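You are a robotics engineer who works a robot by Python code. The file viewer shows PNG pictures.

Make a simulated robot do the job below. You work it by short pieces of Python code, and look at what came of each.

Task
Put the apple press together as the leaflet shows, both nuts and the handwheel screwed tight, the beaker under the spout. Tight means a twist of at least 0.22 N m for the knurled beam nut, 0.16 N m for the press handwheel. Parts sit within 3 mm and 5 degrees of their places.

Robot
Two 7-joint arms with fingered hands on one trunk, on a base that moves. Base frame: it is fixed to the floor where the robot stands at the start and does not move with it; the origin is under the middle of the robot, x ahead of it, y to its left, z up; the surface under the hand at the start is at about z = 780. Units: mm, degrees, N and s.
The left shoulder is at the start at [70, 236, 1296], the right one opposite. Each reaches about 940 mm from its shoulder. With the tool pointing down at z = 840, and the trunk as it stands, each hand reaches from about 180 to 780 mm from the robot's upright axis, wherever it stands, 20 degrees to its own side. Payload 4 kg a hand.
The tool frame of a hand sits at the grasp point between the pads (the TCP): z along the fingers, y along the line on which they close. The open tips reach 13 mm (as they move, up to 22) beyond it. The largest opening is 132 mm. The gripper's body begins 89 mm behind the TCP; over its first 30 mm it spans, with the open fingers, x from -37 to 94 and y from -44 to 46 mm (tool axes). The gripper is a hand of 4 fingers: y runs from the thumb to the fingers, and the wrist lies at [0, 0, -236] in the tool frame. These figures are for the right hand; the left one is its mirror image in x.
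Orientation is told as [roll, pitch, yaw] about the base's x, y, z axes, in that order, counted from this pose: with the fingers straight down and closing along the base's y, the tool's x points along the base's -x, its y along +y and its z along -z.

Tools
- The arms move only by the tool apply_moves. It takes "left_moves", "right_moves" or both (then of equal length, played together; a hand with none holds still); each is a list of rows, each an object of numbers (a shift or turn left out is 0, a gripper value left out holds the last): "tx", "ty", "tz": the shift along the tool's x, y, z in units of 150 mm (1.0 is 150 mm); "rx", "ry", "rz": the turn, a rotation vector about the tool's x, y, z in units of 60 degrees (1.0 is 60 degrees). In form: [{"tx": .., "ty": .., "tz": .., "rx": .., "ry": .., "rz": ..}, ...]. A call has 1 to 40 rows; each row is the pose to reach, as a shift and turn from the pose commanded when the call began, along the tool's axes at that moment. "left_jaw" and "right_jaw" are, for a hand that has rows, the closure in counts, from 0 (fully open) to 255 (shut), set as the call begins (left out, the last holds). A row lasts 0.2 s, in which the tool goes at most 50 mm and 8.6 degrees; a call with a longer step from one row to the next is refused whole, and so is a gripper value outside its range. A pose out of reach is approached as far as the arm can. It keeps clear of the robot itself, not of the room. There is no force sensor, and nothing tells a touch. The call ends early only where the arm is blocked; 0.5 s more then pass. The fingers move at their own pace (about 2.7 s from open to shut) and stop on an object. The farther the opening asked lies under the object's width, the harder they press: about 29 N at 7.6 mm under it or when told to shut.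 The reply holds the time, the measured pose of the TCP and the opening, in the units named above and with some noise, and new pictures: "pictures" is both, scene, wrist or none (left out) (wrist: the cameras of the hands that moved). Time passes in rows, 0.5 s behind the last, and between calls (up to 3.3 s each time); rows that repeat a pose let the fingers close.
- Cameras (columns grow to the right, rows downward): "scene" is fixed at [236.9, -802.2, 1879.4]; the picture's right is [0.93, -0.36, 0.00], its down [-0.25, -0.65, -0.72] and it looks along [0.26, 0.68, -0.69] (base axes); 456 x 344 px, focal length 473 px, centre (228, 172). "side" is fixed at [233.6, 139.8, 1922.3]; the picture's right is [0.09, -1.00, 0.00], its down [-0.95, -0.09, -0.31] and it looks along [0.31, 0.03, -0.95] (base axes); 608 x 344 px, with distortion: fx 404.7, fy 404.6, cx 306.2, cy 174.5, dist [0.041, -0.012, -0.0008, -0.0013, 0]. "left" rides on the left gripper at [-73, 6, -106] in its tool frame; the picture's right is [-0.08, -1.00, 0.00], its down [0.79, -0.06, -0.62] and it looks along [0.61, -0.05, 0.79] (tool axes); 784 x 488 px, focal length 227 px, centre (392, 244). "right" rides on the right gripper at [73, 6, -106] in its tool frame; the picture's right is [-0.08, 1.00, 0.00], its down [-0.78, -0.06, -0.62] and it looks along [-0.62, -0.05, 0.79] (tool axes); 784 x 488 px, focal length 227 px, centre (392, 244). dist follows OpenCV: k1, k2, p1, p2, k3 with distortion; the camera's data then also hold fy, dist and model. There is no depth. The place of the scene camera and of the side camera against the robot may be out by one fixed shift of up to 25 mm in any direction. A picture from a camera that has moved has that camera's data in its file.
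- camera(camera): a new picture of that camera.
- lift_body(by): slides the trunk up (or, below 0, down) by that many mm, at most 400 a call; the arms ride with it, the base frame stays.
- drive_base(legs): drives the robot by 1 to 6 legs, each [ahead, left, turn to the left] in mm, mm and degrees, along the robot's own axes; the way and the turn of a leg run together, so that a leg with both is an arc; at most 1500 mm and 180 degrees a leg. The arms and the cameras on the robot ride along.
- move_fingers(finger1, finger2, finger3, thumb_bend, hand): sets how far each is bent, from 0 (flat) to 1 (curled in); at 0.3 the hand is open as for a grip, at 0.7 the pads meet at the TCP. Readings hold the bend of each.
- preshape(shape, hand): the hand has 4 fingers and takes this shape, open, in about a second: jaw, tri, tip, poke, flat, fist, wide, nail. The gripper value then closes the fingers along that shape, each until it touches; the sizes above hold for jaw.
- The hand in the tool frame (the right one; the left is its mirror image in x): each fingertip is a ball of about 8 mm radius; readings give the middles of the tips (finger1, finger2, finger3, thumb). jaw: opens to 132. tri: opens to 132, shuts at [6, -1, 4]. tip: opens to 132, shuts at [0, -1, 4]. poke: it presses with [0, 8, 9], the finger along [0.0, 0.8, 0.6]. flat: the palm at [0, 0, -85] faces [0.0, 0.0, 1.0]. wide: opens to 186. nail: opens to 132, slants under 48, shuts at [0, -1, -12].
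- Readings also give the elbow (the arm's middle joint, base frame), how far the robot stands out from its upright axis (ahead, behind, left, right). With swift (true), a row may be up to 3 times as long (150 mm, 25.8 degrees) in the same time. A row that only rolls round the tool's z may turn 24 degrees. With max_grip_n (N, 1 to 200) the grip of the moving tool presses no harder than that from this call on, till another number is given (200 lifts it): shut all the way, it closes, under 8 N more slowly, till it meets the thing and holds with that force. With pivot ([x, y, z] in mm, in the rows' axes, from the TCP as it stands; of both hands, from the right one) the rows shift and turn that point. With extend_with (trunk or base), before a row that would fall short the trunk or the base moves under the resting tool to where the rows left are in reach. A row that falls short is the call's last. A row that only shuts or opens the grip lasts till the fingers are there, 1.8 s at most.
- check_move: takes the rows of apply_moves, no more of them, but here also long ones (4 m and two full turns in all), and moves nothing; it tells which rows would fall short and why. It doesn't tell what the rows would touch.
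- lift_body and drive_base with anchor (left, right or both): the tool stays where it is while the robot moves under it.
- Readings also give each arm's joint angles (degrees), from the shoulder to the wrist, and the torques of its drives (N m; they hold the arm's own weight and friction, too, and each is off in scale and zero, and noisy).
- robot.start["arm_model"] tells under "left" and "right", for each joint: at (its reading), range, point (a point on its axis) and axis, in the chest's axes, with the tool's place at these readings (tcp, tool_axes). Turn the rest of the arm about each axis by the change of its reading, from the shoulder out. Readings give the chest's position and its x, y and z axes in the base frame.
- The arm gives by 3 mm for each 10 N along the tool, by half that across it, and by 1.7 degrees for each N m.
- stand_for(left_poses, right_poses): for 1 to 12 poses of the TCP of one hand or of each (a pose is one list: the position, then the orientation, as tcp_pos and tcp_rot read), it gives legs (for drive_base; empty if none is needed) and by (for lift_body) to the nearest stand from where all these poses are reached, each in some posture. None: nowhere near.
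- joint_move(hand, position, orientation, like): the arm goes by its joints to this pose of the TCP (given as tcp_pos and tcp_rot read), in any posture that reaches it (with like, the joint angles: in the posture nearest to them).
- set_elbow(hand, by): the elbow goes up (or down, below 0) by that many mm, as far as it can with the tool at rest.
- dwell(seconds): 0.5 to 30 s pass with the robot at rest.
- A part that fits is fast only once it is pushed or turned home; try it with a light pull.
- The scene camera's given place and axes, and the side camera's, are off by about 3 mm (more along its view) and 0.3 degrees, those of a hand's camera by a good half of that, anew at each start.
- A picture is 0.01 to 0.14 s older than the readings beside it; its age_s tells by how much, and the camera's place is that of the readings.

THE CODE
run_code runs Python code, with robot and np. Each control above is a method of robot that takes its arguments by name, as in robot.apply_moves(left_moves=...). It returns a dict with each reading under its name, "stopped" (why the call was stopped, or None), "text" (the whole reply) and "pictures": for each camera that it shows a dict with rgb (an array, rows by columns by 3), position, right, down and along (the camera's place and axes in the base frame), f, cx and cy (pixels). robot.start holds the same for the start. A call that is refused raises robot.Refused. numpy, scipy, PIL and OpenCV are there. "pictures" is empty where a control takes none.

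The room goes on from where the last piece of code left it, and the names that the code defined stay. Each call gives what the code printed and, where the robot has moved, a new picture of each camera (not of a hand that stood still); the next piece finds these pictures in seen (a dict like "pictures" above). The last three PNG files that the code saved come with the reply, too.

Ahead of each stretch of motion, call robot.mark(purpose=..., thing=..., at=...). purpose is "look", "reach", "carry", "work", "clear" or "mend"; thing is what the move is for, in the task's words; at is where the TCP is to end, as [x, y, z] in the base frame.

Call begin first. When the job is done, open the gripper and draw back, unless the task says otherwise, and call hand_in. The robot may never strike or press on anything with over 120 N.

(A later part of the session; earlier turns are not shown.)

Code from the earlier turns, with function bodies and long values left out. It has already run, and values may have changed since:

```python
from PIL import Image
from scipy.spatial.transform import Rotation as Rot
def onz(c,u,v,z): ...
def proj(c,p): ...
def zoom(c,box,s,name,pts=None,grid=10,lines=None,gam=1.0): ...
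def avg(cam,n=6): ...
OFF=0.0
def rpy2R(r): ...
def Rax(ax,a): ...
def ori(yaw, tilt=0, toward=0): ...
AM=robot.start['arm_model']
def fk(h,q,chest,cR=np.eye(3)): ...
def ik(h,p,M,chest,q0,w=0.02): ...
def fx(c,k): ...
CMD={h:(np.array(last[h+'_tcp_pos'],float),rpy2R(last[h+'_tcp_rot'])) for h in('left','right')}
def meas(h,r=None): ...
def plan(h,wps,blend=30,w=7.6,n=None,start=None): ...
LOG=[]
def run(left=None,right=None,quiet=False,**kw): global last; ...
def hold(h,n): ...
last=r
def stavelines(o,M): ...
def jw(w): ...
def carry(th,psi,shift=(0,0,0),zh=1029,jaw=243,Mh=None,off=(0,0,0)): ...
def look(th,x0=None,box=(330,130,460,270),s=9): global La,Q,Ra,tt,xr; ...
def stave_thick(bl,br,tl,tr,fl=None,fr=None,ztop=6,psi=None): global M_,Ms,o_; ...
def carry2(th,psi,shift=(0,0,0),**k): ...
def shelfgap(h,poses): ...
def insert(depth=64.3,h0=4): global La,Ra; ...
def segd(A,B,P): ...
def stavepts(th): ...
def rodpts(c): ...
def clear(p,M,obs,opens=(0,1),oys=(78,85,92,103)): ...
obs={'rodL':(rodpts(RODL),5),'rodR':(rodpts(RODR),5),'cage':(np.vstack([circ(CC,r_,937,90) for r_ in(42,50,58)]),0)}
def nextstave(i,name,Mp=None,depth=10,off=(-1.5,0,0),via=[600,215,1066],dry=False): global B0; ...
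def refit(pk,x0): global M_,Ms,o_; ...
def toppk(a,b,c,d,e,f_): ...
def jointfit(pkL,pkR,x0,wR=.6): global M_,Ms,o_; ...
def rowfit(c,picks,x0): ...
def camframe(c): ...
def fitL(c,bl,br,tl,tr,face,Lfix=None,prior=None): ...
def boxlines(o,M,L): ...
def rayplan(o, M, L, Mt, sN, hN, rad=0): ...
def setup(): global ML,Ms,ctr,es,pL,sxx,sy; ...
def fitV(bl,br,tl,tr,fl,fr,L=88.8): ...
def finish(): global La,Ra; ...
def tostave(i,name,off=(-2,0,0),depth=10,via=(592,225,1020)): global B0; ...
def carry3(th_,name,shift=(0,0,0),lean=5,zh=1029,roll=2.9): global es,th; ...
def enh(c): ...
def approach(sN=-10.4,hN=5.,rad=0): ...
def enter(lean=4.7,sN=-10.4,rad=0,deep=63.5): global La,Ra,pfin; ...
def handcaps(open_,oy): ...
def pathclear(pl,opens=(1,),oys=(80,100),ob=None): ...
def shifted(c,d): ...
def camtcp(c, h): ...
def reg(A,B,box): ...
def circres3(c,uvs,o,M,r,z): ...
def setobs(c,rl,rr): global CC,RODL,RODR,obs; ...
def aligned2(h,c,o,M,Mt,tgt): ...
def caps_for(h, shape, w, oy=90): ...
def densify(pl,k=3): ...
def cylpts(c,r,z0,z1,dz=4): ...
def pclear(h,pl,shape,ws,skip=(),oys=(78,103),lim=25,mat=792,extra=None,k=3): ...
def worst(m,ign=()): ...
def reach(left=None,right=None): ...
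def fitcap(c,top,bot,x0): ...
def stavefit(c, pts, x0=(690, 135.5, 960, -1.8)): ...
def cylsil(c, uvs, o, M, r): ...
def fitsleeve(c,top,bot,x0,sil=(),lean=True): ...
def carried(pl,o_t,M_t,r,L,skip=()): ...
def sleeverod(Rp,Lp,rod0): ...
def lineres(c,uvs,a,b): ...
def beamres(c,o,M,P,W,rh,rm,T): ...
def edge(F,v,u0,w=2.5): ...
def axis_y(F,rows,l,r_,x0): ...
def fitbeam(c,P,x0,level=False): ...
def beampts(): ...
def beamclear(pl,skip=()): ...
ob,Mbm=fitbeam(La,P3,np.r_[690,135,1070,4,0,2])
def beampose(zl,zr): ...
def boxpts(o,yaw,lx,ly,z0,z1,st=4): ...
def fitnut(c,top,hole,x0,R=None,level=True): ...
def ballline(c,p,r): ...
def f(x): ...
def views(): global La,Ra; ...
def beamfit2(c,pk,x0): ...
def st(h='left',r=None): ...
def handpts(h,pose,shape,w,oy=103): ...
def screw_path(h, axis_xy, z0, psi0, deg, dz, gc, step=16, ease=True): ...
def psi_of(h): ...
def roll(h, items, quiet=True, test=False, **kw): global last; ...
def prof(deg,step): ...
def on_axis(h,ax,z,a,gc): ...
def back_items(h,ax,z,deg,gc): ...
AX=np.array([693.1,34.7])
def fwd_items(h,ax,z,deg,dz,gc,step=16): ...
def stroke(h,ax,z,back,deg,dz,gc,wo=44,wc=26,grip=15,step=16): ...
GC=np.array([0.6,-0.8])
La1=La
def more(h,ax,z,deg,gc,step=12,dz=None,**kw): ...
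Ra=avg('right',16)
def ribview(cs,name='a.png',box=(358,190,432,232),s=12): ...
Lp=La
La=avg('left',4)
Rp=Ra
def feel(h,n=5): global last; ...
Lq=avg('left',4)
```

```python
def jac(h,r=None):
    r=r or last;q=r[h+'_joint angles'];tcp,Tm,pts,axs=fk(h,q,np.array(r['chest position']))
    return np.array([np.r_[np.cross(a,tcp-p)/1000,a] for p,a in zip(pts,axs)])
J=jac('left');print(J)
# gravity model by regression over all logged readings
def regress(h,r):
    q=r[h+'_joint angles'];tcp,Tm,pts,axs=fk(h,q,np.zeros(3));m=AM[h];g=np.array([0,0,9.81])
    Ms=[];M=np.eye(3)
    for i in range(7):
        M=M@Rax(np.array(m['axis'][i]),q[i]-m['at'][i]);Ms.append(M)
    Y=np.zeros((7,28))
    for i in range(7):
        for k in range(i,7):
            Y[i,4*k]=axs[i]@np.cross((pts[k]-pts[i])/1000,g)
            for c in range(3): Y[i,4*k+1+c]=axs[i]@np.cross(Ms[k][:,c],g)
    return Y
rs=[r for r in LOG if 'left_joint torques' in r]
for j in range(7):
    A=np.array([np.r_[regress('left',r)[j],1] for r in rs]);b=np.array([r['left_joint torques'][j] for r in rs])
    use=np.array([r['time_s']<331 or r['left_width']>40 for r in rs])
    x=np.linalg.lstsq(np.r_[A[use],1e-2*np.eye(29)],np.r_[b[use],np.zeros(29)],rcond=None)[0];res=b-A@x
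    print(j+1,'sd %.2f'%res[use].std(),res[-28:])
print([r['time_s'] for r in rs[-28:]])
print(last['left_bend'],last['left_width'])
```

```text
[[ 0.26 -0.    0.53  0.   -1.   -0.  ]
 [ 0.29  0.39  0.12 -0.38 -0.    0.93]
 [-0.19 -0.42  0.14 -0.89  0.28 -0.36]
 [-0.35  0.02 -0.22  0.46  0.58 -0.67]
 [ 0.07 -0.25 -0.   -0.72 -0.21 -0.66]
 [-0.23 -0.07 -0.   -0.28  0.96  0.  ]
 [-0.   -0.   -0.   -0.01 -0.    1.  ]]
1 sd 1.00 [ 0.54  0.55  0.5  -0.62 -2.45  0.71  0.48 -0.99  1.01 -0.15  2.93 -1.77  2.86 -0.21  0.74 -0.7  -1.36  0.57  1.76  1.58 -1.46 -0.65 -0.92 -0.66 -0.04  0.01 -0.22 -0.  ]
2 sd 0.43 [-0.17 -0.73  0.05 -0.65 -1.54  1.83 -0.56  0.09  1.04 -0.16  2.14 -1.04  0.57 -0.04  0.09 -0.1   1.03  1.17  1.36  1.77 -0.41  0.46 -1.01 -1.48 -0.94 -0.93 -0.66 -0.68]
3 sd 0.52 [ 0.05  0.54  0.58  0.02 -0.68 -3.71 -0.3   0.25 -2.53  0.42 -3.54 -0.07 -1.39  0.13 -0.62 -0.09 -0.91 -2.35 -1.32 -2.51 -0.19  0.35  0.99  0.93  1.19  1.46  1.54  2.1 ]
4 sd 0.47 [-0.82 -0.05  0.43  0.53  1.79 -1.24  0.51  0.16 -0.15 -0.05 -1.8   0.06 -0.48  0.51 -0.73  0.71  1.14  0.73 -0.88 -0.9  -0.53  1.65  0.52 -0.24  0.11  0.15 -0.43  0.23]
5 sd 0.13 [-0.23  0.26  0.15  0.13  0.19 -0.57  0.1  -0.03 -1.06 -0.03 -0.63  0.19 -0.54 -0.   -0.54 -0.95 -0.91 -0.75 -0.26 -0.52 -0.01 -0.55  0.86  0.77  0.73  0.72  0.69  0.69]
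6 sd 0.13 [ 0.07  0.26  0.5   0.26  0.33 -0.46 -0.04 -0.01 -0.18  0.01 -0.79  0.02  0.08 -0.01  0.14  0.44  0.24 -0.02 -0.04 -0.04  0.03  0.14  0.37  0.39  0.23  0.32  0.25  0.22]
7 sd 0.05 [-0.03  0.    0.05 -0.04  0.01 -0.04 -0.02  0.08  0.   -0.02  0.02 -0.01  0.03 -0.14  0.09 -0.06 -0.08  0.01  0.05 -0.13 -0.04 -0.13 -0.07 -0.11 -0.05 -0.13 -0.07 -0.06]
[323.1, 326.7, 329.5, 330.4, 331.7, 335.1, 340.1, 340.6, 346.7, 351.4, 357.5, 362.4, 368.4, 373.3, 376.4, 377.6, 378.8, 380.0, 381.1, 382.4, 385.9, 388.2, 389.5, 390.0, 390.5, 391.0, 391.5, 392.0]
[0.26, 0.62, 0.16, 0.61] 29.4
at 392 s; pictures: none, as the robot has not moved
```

```python
GM=[]
for j in range(7):
    A=np.array([np.r_[regress('left',r)[j],1] for r in rs]);b=np.array([r['left_joint torques'][j] for r in rs])
    use=np.array([r['time_s']<331 or r['left_width']>40 for r in rs])
    GM.append(np.linalg.lstsq(np.r_[A[use],1e-2*np.eye(29)],np.r_[b[use],np.zeros(29)],rcond=None)[0])
GMS={'left':GM}
def wrench(h,R_=None):
    R_=R_ or [last];res=np.mean([[r[h+'_joint torques'][j]-np.r_[regress(h,r)[j],1]@GMS[h][j] for j in range(7)] for r in R_],0)
    J=jac(h,R_[-1]);W=1/np.array([1.,.45,.5,.47,.13,.13,.05]);F=np.linalg.lstsq(J[:,[0,1,2,5]]*W[:,None],res*W,rcond=None)[0]
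    print('hand on thing: F',F[:3],'Mz %.3f'%F[3],'res',res);return F
robot.mark(purpose='work',thing='knurled beam nut',at=[float(AX[0]),float(AX[1]),1033.0])
it=back_items('left',AX,1033.0,40,GC);r=roll('left',it,left_jaw=jw(42));st();wrench('left')
Lb=avg('left',3);zoom(Lb,(340,150,450,270),7,'a.png',grid=10,gam=.8)
```

```text
t 394.3 pos [691.1, 33.2, 1032.4] err [-1.  -1.5 -0.6] rot [0.1, -0.1, 126.2] rerr [0.  0.1 0.2] w 42.8 
  q [108.9, -15.7, -120.7, 51.3, -72.4, 36.3, 13.9] tq [27.55, 1.48, 3.88, -6.13, 0.17, 0.03, 0.08] 
  tips [[-22.8, 100.7, -9.6], [0.6, 29.2, 4.7], [21.8, 99.4, -8.7], [-0.4, -30.8, 4.6]]
hand on thing: F [-0.68  0.14 -0.85] Mz -0.032 res [-1.44 -0.53  0.31  0.   -0.14  0.09 -0.04]
at 394 s; pictures: scene, left, side, a.png
```

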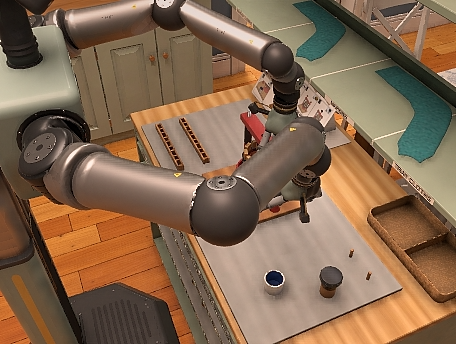

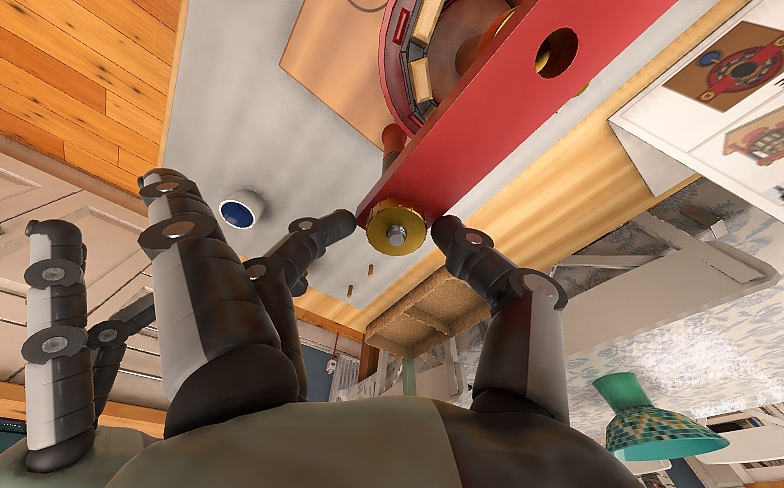

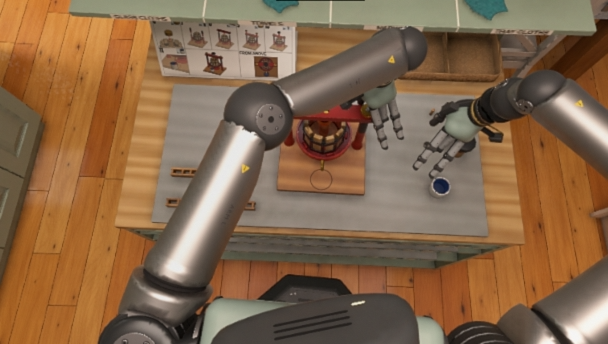

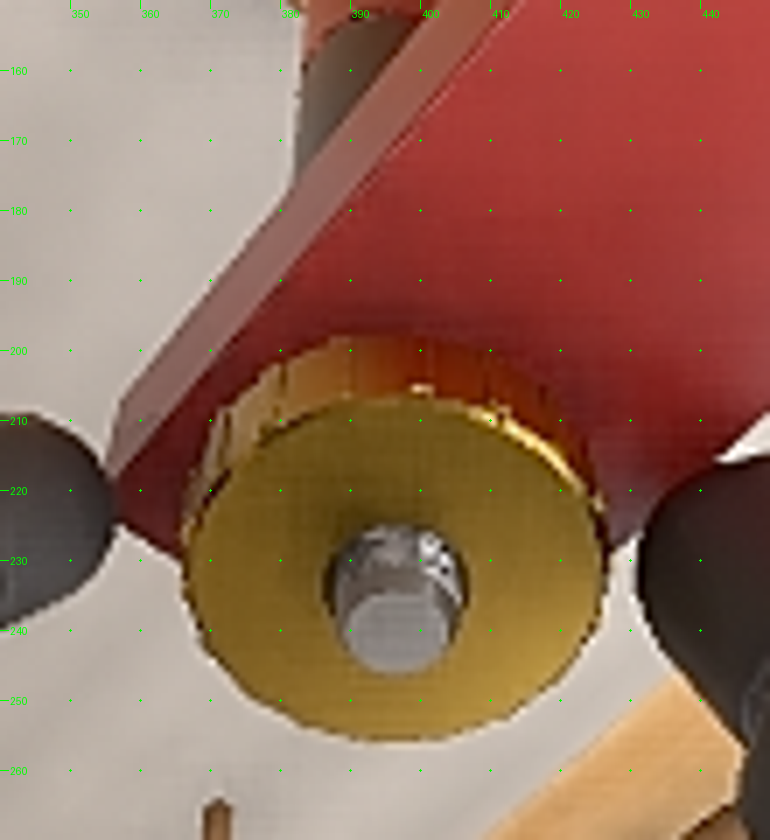

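```python
r=roll('left',[(CMD['left'][0].copy(),0)],left_jaw=255,max_grip_n=200);st();wrench('left');print(last['left_bend'])
Lp=avg('left',3)
more('left',AX,CMD['left'][0][2],10,GC,step=4);wrench('left');La=avg('left',3);ribview([Lb,Lp,La],box=(350,190,440,245),s=9)
```

```text
t 395.8 pos [692.4, 33.8, 1033.1] err [ 0.3 -0.9  0.1] rot [0.1, -0.1, 126.0] rerr [0.  0.1 0. ] w 28.9 
  q [108.8, -15.8, -120.8, 51.1, -72.4, 36.4, 13.7] tq [27.97, 1.57, 4.91, -5.56, 0.23, 0.25, 0.11] 
  tips [[-22.9, 92.5, -3.6], [-0.1, 21.1, 3.8], [22.4, 94.0, -5.2], [0.5, -22.7, 3.0]]
hand on thing: F [-1.57 -0.45  0.52] Mz -0.005 res [-1.02 -0.42  1.37  0.58 -0.08  0.31 -0.01]
[0.11, 0.63, 0.09, 0.61]
psi 116 j7 5.9 tq7 -0.15 yawerr 0.70 w 28.9 [-0.1, 21.1, 3.8] [0.5, -22.7, 3.0]
hand on thing: F [-1.22  0.95  0.32] Mz -0.266 res [ 0.36 -0.89 -0.37  0.18 -0.23  0.16 -0.27]
at 397 s; pictures: scene, left, side, a.png
```

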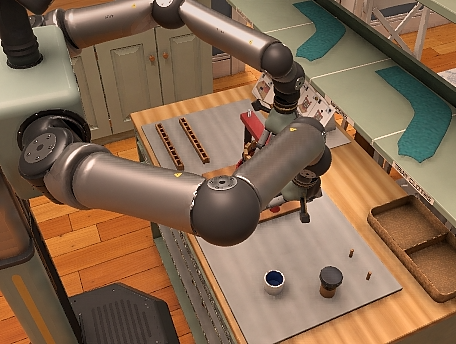

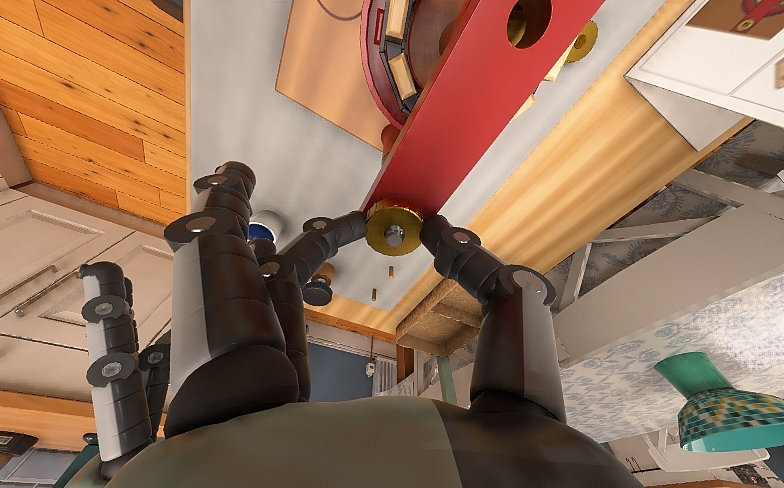

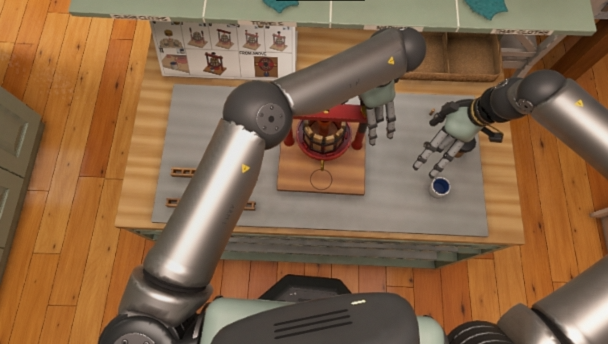

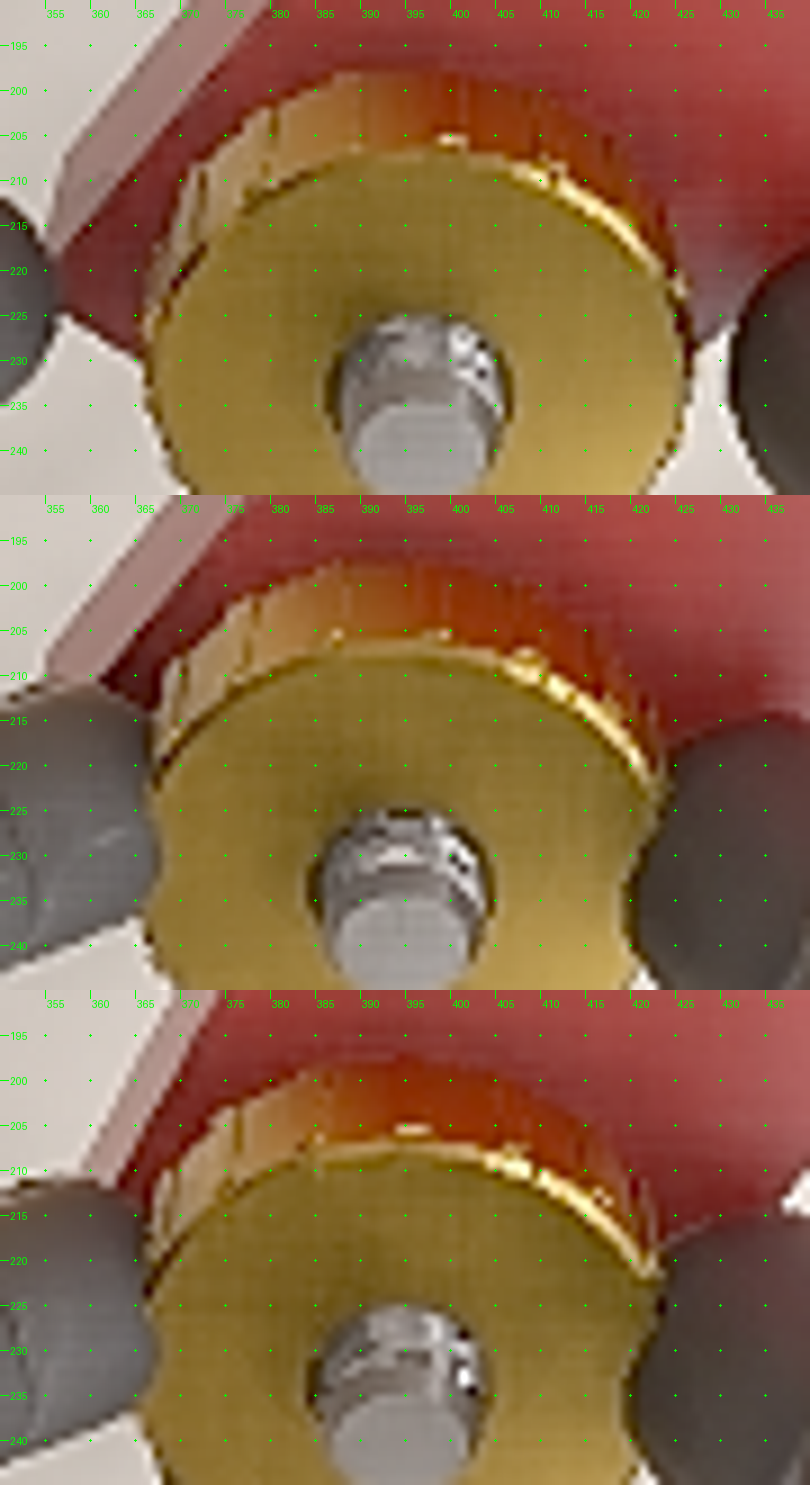

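```python
Lp=La
more('left',AX,CMD['left'][0][2],6,GC,step=3);T,P,E=feel('left',2);wrench('left',LOG[-3:]);La=avg('left',3);ribview([Lp,La],box=(350,190,440,245),s=9)
Ra=avg('right',4);zoom(Ra,(365,280,435,355),13,'b.png',grid=5,gam=.8)
```

```text
psi 110 j7 1.0 tq7 -0.21 yawerr 0.80 w 28.9 [-0.1, 21.1, 3.8] [0.5, -22.7, 3.0]
tq [29.81  0.38  5.29 -5.82  0.54  0.35 -0.19] sd [0.23 0.33 0.38 0.61 0.08 0.07 0.04]
tq7 [-0.21 -0.14 -0.23]
perr [ 0.36 -0.86  0.3 ] [0.   0.05 0.05] rerr [-0.1   0.28  0.8 ] [0.8 0.8 0.8]
hand on thing: F [-2.04 -1.22  2.34] Mz -0.312 res [ 1.17 -1.74  1.77  0.63  0.23  0.41 -0.31]
at 399 s; pictures: scene, left, side, a.png, b.png
```

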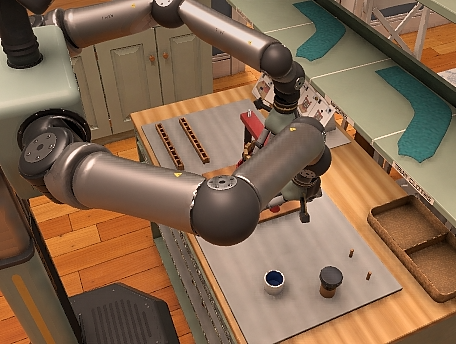

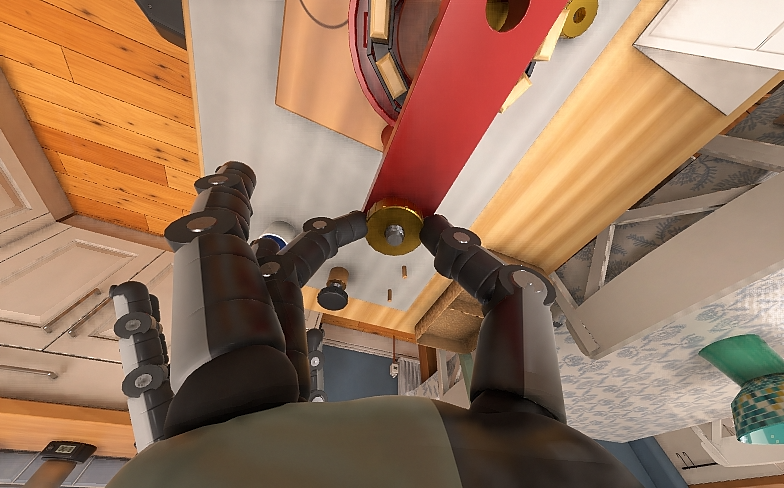

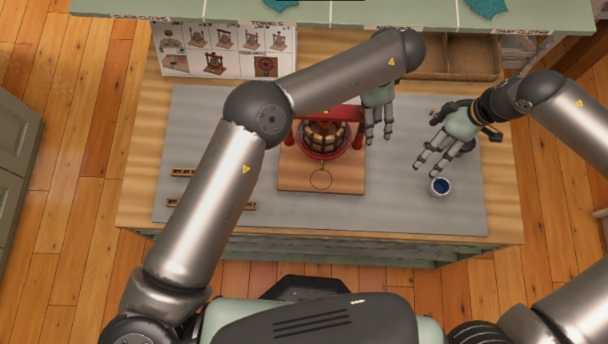

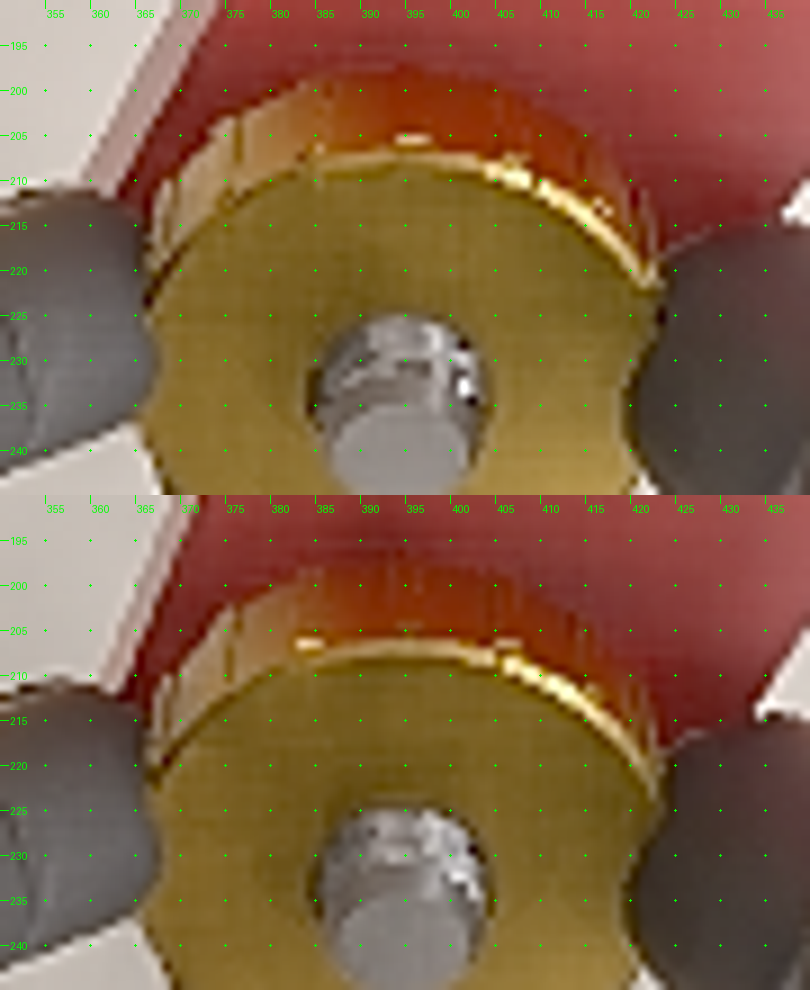

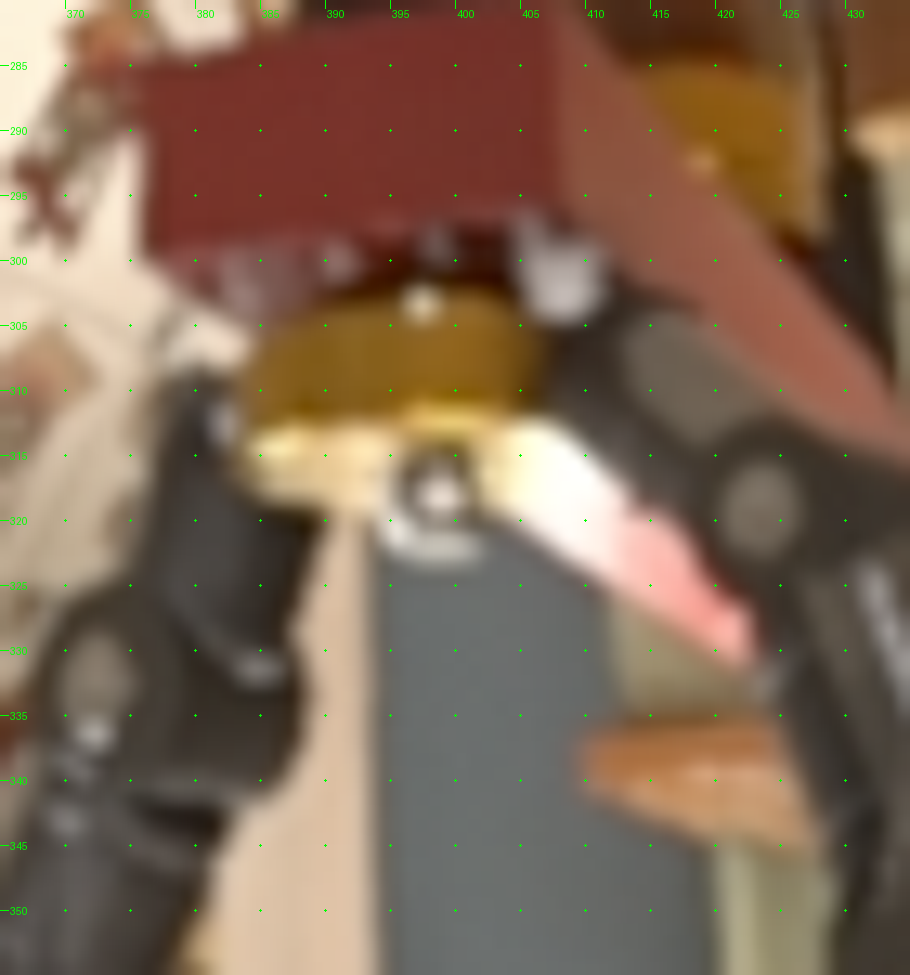

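```python
N2=np.array([817.7,219.5,810.])
ring=lambda o,r:np.array([o+[r*np.cos(a),r*np.sin(a),0] for a in np.linspace(0,6.29,40)])
ims=[]
for c in (La1,La,Lb):
    u,v=proj(c,N2)[0];print(u,v)
    zoom(c,(u-30,v-25,u+30,v+25),7,'tmp.png',lines=[ring(N2,16.5)],gam=.8);ims.append(np.array(Image.open('tmp.png').resize((420,350))))
import os;os.remove('tmp.png');Image.fromarray(np.hstack(ims)).save('a.png')
```

```text
266.5823871948553 199.02351872205324
580.0456031594856 15.919369060803234
575.3480839901277 82.47829729199569
at 399 s; pictures: a.png
```

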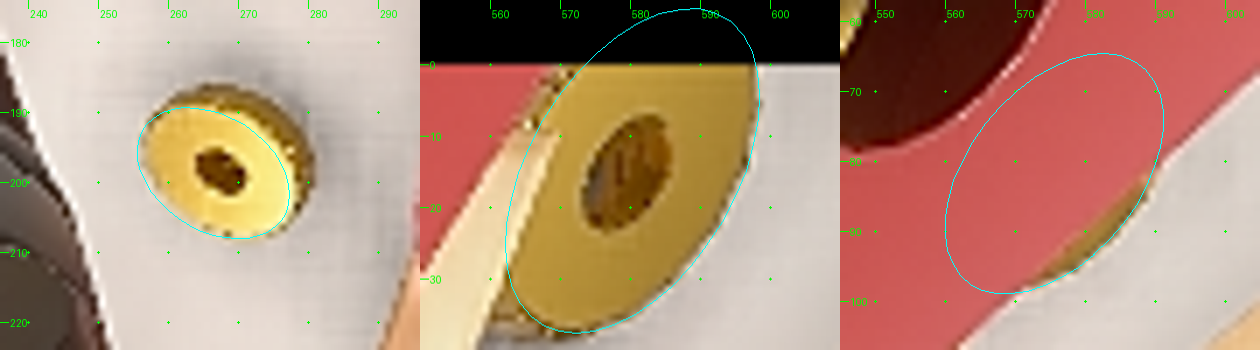

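```python
ys=np.arange(236,657,5.)
obs['leaflet']=(np.array([[906-0.05*(y-236),y,z] for y in ys for z in np.arange(780,1000,6.)]),0)
obs['nutR']=(cylpts((694,34.8),17.3,1023,1034.5),0)
MG=ori(-10,13,-10);PIN=np.array([0.6,-1.4,3.7])
pg=N2-[0,0,5.3]-MG@PIN;print(pg,MG[:,2])
pa=pg-MG[:,2]*38
p0=CMD['left'][0]
wps=[(p0+[0,0,40],ori(108),22),(np.array([700,150,1085.]),ori(62)),(np.array([714,292,1074.]),ori(18,8,10)),(np.array([748,322,990.]),ori(-4,15,-10)),(np.array([792,262,890.]),ori(-10,14,-12)),(pa,MG)]
pl=plan('left',wps,blend=45);print(len(pl))
pc=pclear('left',pl,'tip',[48],oys=(85,103),lim=40,extra=handpts('right',CMD['right'],'tip',44));print(pc)
print(pclear('left',[(pa,MG),(pg,MG)],'tip',[48,30],oys=(85,103),lim=40))
print(reach(left=pl+[(pg,MG)]))
q=np.array(last['left_joint angles']);ch=np.array(last['chest position'])
for i,(p,M) in enumerate(pl+[(pg,MG)]):
    q,e=ik('left',p,M,ch,q)
    if i%3==0 or i==len(pl): print(i,p,q,round(e,1),fk('left',q,ch)[2][3])
```

```text
[817.7  220.92 808.44] [ 0.22 -0.04 -0.97]
24
{'rodR': (17.0, 'th_0', 0.0), 'beam': (4.3, 'palm', 19.0), 'nutR': (6.6, 'th_0', 0.0), 'rodL': (22.1, 'f2_0', 10.7), 'shelf': (4.6, 'cam', 16.3), 'slvL': (21.6, 'palm', 19.7), 'tray': (15.3, 'th_2', 23.0), 'cage': (21.6, 'palm', 23.0), 's57': (23.3, 'palm', 23.0), 'leaflet': (30.3, 'cam', 23.0), 's21': (25.8, 'palm', 23.0), 'board': (34.7, 'th_0', 23.0)}
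{'tray': (15.3, 'th_2', 0.0), 'board': (24.0, 'th_1', 1.0), 'cage': (21.6, 'palm', 0.0), 's21': (25.8, 'palm', 0.0), 's57': (23.3, 'palm', 0.0), 'leaflet': (23.3, 'cam', 1.0), 'rodL': (25.0, 'ball', 1.0), 'slvL': (29.1, 'body', 0.0), 'beam': (16.1, 'body', 0.0), 'shelf': (13.9, 'ball', 0.7), 'mat': (3.0, 'f23_0', 1.0)}
True
0 [ 692.14   34.99 1044.9 ] [ 111.3   -16.23 -124.68   52.11  -69.17   40.92   -1.03] 0.0 [ 469.17  231.42 1395.24]
3 [ 694.02   62.52 1074.88] [ 116.21  -11.81 -125.48   58.34  -67.68   43.05  -11.65] 0.0 [ 466.96  257.16 1424.86]
6 [ 697.71  116.22 1081.33] [ 120.52   -4.31 -129.31   68.61  -61.39   43.17  -31.31] 0.0 [ 465.35  302.96 1451.26]
9 [ 702.81  177.98 1082.55] [ 124.98    2.28 -135.16   77.7   -54.59   41.49  -51.93] 0.0 [ 456.22  344.93 1474.64]
12 [ 709.76  248.9  1077.33] [ 129.58    9.06 -142.43   86.99  -47.09   35.67  -73.32] 0.0 [ 440.8   389.03 1494.71]
15 [ 727.03  303.13 1041.74] [ 127.24   17.09 -145.     91.14  -43.23   24.64  -98.56] 0.0 [ 442.38  438.11 1477.11]
18 [764.55 299.43 952.38] [ 114.39   17.09 -145.     83.35  -36.29   15.97 -116.8 ] 0.0 [ 476.39  438.19 1409.42]
21 [801.37 240.53 865.85] [  98.89    4.67 -145.     61.51  -34.36   20.11 -120.22] 0.0 [ 506.39  363.73 1321.95]
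24 [817.7  220.92 808.44] [  87.02   -2.04 -145.     42.67  -35.31   24.2  -124.46] 0.0 [ 503.9   323.09 1249.84]
at 399 s; pictures: scene, side
```

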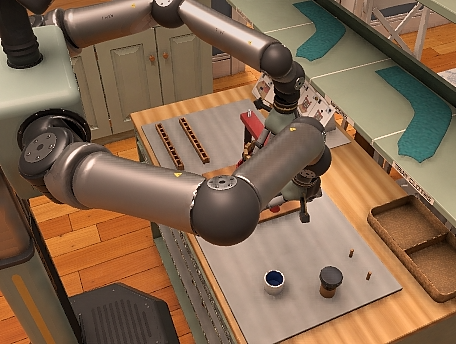

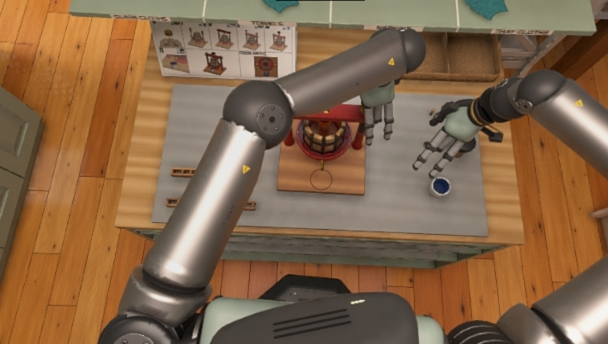

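```python
wps=[(p0+[0,0,40],ori(108),22),(np.array([696,160,1085.]),ori(65)),(np.array([703,305,1070.]),ori(25,8,10)),(np.array([735,352,975.]),ori(2,16,-15)),(np.array([797,285,885.]),ori(-10,15,-18)),(pa,MG)]
pl=plan('left',wps,blend=45);print(len(pl))
pc=pclear('left',pl,'tip',[48],oys=(85,103),lim=40,extra=handpts('right',CMD['right'],'tip',44));print(pc)
print(reach(left=pl+[(pg,MG)]))
```

```text
24
{'rodR': (17.0, 'th_0', 0.0), 'slvR': (39.7, 'th_0', 0.0), 'beam': (13.4, 'body', 20.7), 'nutR': (6.5, 'th_0', 0.0), 'rodL': (23.5, 'f2_0', 9.7), 'shelf': (15.2, 'ball', 23.0), 'slvL': (27.8, 'body', 21.7), 'leaflet': (29.9, 'cam', 22.3), 'tray': (15.3, 'th_2', 23.0), 's57': (23.3, 'palm', 23.0), 'cage': (21.6, 'palm', 23.0), 's21': (25.8, 'palm', 23.0), 'board': (34.7, 'th_0', 23.0)}
True
at 399 s; pictures: scene, side
```

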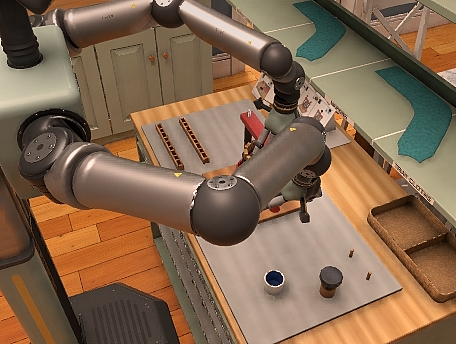

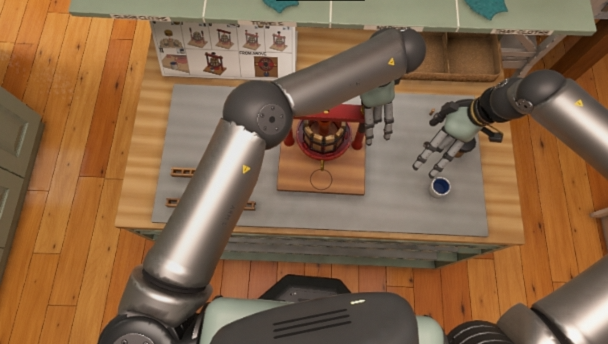

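```python
Sd=fx(avg('side',2),'side');Sc=fx(avg('scene',2),'scene')
tcp,Tm,pts,axs=fk('left',last['left_joint angles'],np.array(last['chest position']));print(tcp,pts)
def sph(c,o,r):
    d=o-c['position'];d/=np.linalg.norm(d);a=np.cross(d,[1,0,0]);a/=np.linalg.norm(a);b=np.cross(d,a)
    return np.array([o+r*(a*np.cos(t)+b*np.sin(t)) for t in np.linspace(0,6.29,40)])
p,M=meas('left')
for c,nm,box,s in((Sd,'a.png',(330,10,450,150),6),(Sc,'b.png',(230,30,340,160),6)):
    zoom(c,box,s,nm,grid=0,lines=[sph(c,p-M[:,2]*305,58),sph(c,p-M[:,2]*240,45),sph(c,p-M[:,2]*135,45),sph(c,pts[4],5),np.array([[819.5-0.042*(y-137),y,1172] for y in(-200,400)])])
```

```text
[ 689.21   32.43 1036.07] [[ 159.    280.   1292.2 ]
 [ 159.04  353.3  1292.32]
 [ 252.91  324.74 1327.59]
 [ 471.18  233.04 1390.99]
 [ 641.59   15.94 1333.27]
 [ 688.24   32.48 1272.47]
 [ 688.48   32.42 1217.47]]
at 399 s; pictures: a.png, b.png
```

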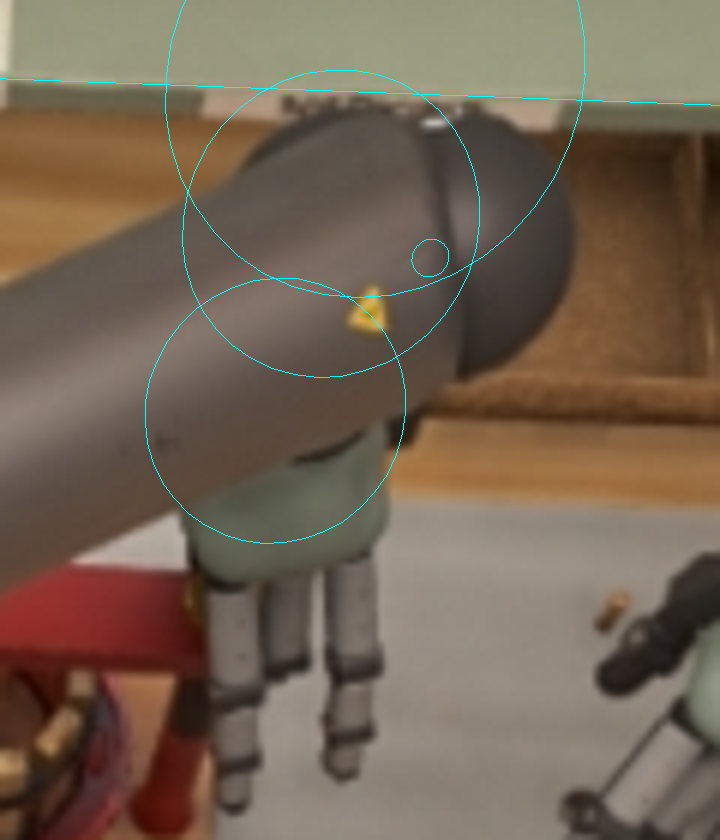

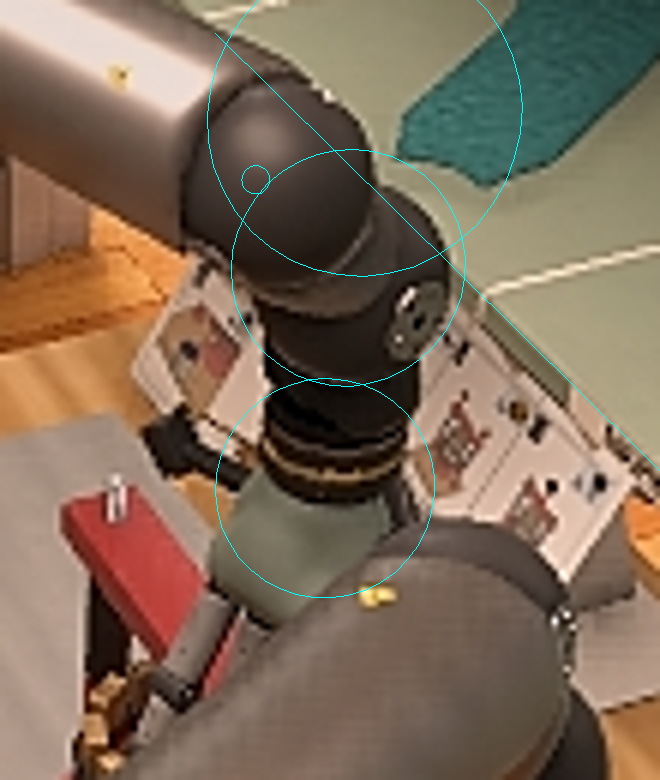

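```python
def armclear(h,pl,seeds,names=('shelf','rodL','rodR','beam'),k=2,ch=None):
    out={};ch=np.array(last['chest position']) if ch is None else ch
    for q0 in seeds:
        q=np.array(q0,float)
        for i,(p,M) in enumerate(densify(pl,k) if len(pl)>1 else pl):
            q,e=ik(h,p,M,ch,q);P=fk(h,q,ch)[2]
            for nm,a,b,rr in(('fore',P[3],P[4],47),('link',P[4],P[5],42)):
                for on in names:
                    d=segd(a,b,obs[on][0]).min()-rr-obs[on][1]
                    if d<out.get(on,(80,))[0]: out[on]=(round(float(d),1),nm,i/k,np.round(q[[2,4,5]]))
    return out
_caps=caps_for
def caps_for(h,shape,w,oy=90): return [c for c in _caps(h,shape,w,oy) if c[0]!='ball']
MG=ori(-10,9,-10);pg=N2-[0,0,5.3]-MG@PIN;pa=pg-MG[:,2]*36
wps=[(p0+[0,0,40],ori(108),22),(np.array([696,160,1085.]),ori(65)),(np.array([703,305,1070.]),ori(25,8,10)),(np.array([738,350,975.]),ori(2,15,-15)),(np.array([802,282,885.]),ori(-10,12,-18)),(pa,MG)]
pl=plan('left',wps,blend=45);print(len(pl))
print(pclear('left',pl+[(pg,MG)],'tip',[48],oys=(85,103),lim=40))
q=np.array(last['left_joint angles'])
print(armclear('left',pl+[(pg,MG)],[q,q+[-10,5,20,0,-20,-20,0],q+[-25,10,40,0,-10,-40,0]]))
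print(reach(left=pl+[(pg,MG)]))
```

```text
24
{'rodR': (17.0, 'th_0', 0.0), 'slvR': (39.7, 'th_0', 0.0), 'beam': (17.4, 'th_0', 0.0), 'nutR': (6.5, 'th_0', 0.0), 'rodL': (23.5, 'f2_0', 9.7), 'shelf': (17.5, 'cam', 15.3), 'slvL': (38.9, 'palm', 19.3), 'leaflet': (16.6, 'cam', 24.0), 'tray': (20.6, 'th_2', 23.0), 's57': (30.4, 'palm', 23.0), 'cage': (28.2, 'palm', 23.3), 's21': (30.5, 'palm', 23.0), 'board': (25.3, 'th_1', 24.0), 'mat': (3.8, 'f2_0', 24.0)}
{'shelf': (21.8, 'link', 20.0, array([-145.,  -35.,   24.])), 'rodL': (27.2, 'fore', 24.0, array([-145.,  -42.,   34.])), 'beam': (31.6, 'link', 24.0, array([-145.,  -42.,   34.]))}
True
at 399 s; pictures: scene, side
```

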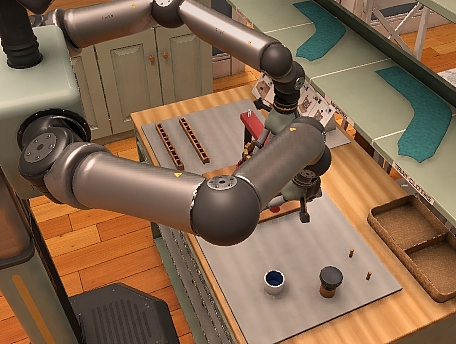

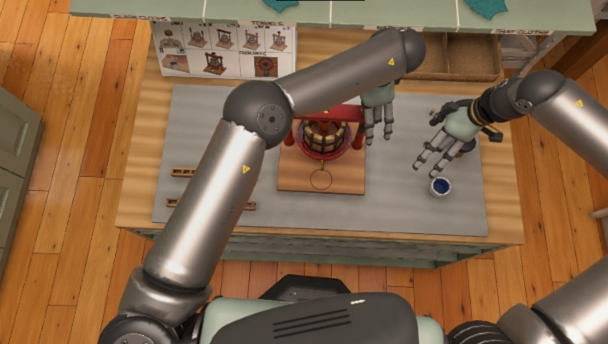

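```python
robot.mark(purpose='clear',thing='knurled beam nut',at=list(map(float,CMD['left'][0])))
r=run(left=hold('left',1),left_jaw=jw(48),quiet=True);print(r['left_width'])
robot.mark(purpose='reach',thing='second knurled beam nut',at=list(map(float,pa)))
r=run(left=pl,quiet=True);st();wrench('left')
La=avg('left',3);u,v=proj(La,N2)[0];zoom(La,(u-45,v-45,u+45,v+45),9,'a.png',lines=[ring(N2,16.5),ring(N2,5.9)],gam=.8,grid=5)
```

```text
49.0
t 405.9 pos [811.8, 221.6, 842.0] err [-0.6 -0.3 -2. ] rot [0.1, -9.1, -10.0] rerr [ 0.1 -0.1  0. ] w 48.9 
  q [86.2, -1.1, -129.5, 36.8, -52.6, 22.1, -140.1] tq [33.6, -0.99, 2.67, -5.56, 0.49, -0.28, 0.12] 
  tips [[-22.4, 101.8, -12.3], [0.3, 32.2, 4.3], [23.7, 99.7, -9.9], [0.4, -33.9, 2.8]]
hand on thing: F [0.46 0.46 2.46] Mz -0.005 res [ 2.48  0.57 -0.55 -0.62  0.14 -0.12 -0.  ]
at 406 s; pictures: scene, left, side, a.png
```

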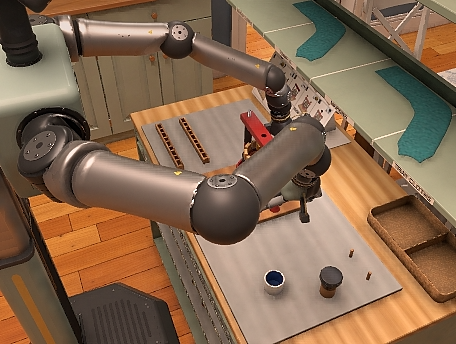

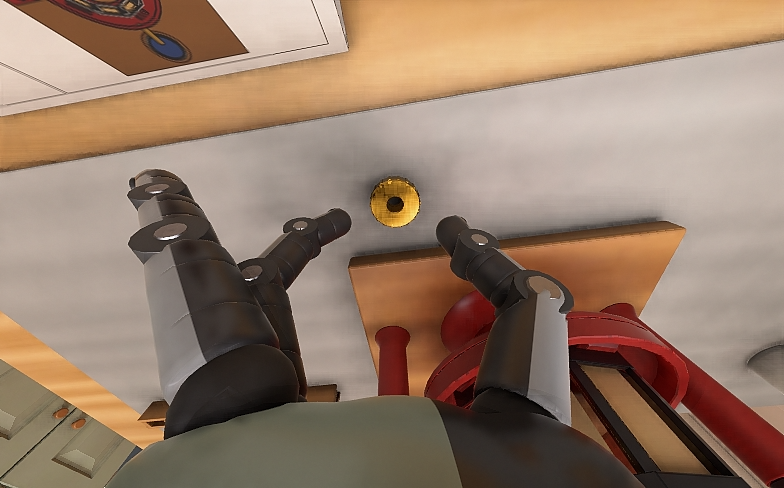

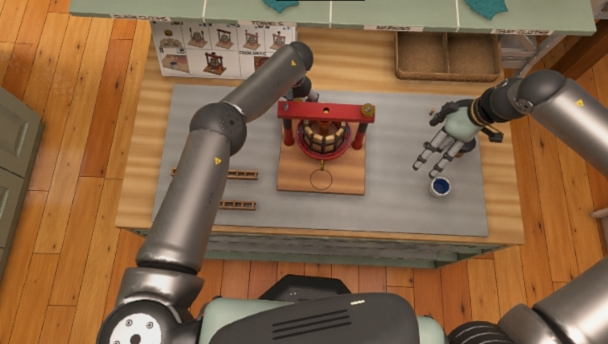

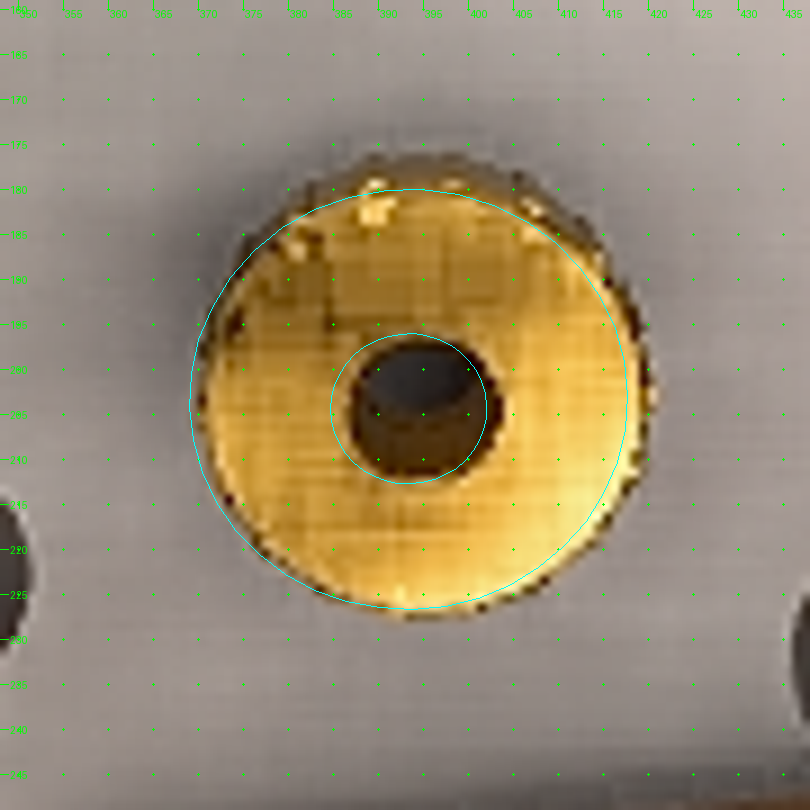

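```python
top=[(370.8,204),(372,196),(376.5,188),(384,182),(395,180),(405,182),(413,187.5),(417.8,195),(419.2,204),(417.5,212),(412.5,219.5),(404,225),(394.5,226.6),(385,224.7),(377,219),(372.2,212)]
hole=[(386.5,204.5),(395.2,196.4),(403.9,204.3),(395,212.2),(389,198.7),(401.4,198.6),(389,210),(401.3,209.8)]
o,Mn=fitnut(La,top,hole,N2,R=16.4)
print(onz(La,(395.2,204.3),810),camtcp(La,'left'),meas('left')[0],CMD['left'][0])
ob=onz(La,(395.2,204.3),809.5)
pg2=CMD['left'][0]+(ob-camtcp(La,'left'))-[0,0,5.0]-MG@PIN;print(pg,pg2)
```

```text
nut [817.92 218.38 810.71  -0.     0.  ] rms 0.19 in tool [ 0.41 -1.8  30.89]
Traceback (most recent call last):
  File "code216", line 5, in <module>
    print(onz(La,(395.2,204.3),810),camtcp(La,'left'),meas('left')[0],CMD['left'][0])
          ~~~^^^^^^^^^^^^^^^^^^^^^^
TypeError: onz() missing 1 required positional argument: 'z'
at 406 s; pictures: none, as the robot has not moved
```

```python
pm=camtcp(La,'left');print(pm,meas('left')[0],CMD['left'][0])
pg2=CMD['left'][0]+(o-[0,0,0.5]-pm)-[0,0,5.2]-MG@PIN;print(pg,pg2)
robot.mark(purpose='reach',thing='second knurled beam nut',at=list(map(float,pg2)))
r=run(left=plan('left',[(pg2,MG,12)]),quiet=True);st();wrench('left')
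La=avg('left',3);zoom(La,(340,170,450,280),7,'a.png',grid=10,gam=.8)
```

```text
[813.82 220.88 841.28] [811.8 221.6 842. ] [812.41 221.85 844.01]
[817.96 220.88 808.45] [816.77 220.73 811.48]
t 407.9 pos [816.6, 219.9, 812.1] err [-0.2 -0.8  0.6] rot [0.1, -9.2, -10.0] rerr [ 0.1 -0.2  0. ] w 48.9 
  q [80.5, -6.4, -135.7, 24.8, -49.2, 28.3, -140.4] tq [33.43, -2.45, 0.94, -6.73, 0.36, -0.2, 0.08] 
  tips [[-22.4, 101.8, -12.3], [0.3, 32.2, 4.3], [23.7, 99.7, -9.9], [0.4, -33.9, 2.8]]
hand on thing: F [-1.02  0.51  5.26] Mz -0.049 res [ 3.08 -0.67 -1.22 -1.14 -0.1  -0.04 -0.04]
at 408 s; pictures: scene, left, side, a.png
```

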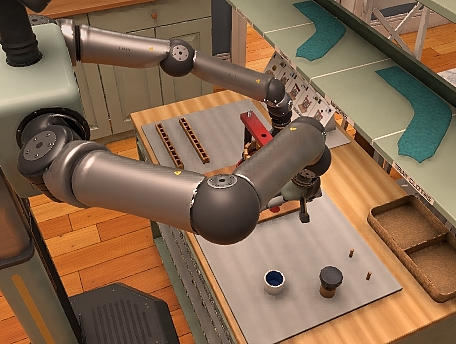

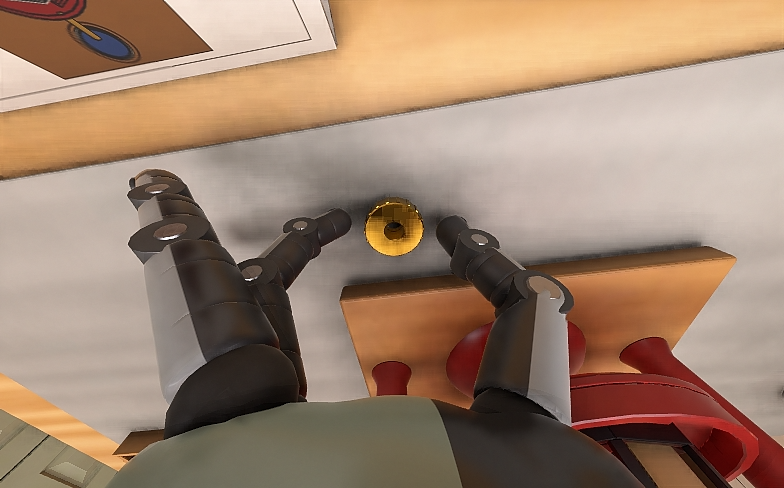

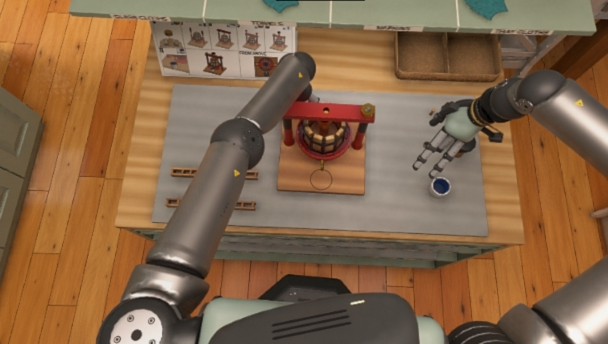

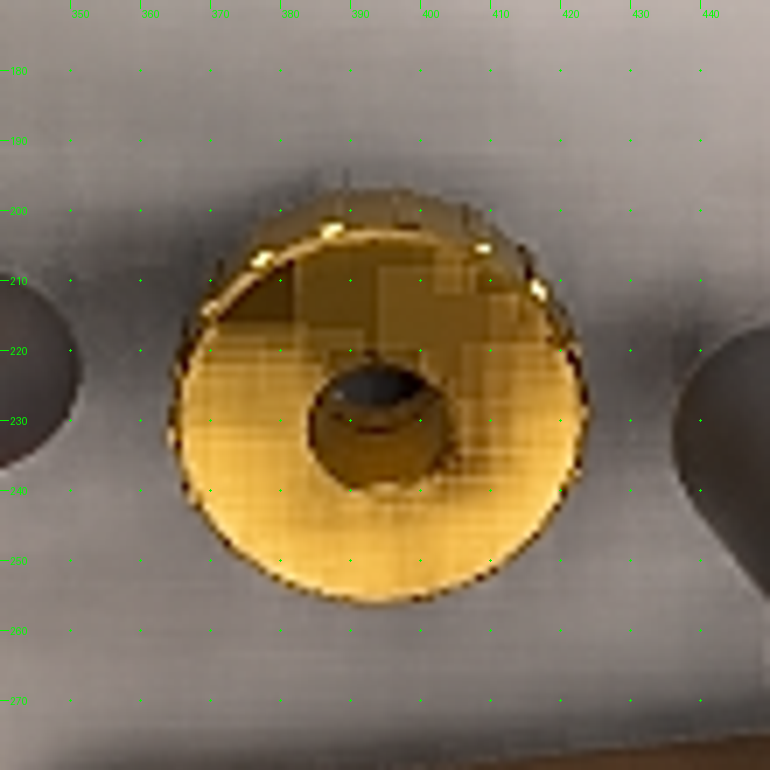

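```python
from scipy.ndimage import map_coordinates
def outline(c,cen,r0,r1,angs,ch=lambda I:I[...,0]-I[...,2]):
    I=ch(c['rgb'].astype(float));out=[]
    for a in np.radians(angs):
        rr=np.arange(r0,r1,.1);u=cen[0]+rr*np.cos(a);v=cen[1]+rr*np.sin(a)*.85
        pr=map_coordinates(I,[v-.5+OFF,u-.5+OFF],order=1);g=np.convolve(np.gradient(pr),np.ones(7)/7,'same');g[:6]=0;g[-6:]=0
        i=np.argmin(g);out.append((u[i],v[i]))
    return out
def intool(c,o):
    Mc=np.array([c['right'],c['down'],c['along']]);Mt=np.array([[-0.08,-1,0],[0.79,-0.06,-0.62],[0.61,-0.05,0.79]])
    U,_,V=np.linalg.svd(Mt);Mt=U@V
    return Mt.T@(Mc@(o-c['position']))+[-73,6,-106]
print(OFF)
for c,cen,hl in((La,(394.2,230),[(384,231),(394.2,222),(404.6,231),(394.2,240)]),(Lb,(396.3,232),[(386.2,233.4),(396.3,224.8),(406.6,233.4)])):
    tp=outline(c,cen,22,36,np.arange(10,171,10));o,_=fitnut(c,tp,hl,onz(c,cen[0],cen[1],810 if c is La else 1034),R=16.8);print(intool(c,o))
```

```text
0.0
nut [815.99 218.83 808.62   0.    -0.  ] rms 0.23 in tool [ 2.39 -0.98  2.3 ]
[ 1.83 -1.42  2.65]
nut [ 695.17   34.01 1032.82   -0.     -0.  ] rms 0.19 in tool [-115.3   -39.86    8.14]
[ 1.75 -2.76  0.08]
at 408 s; pictures: none, as the robot has not moved
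```

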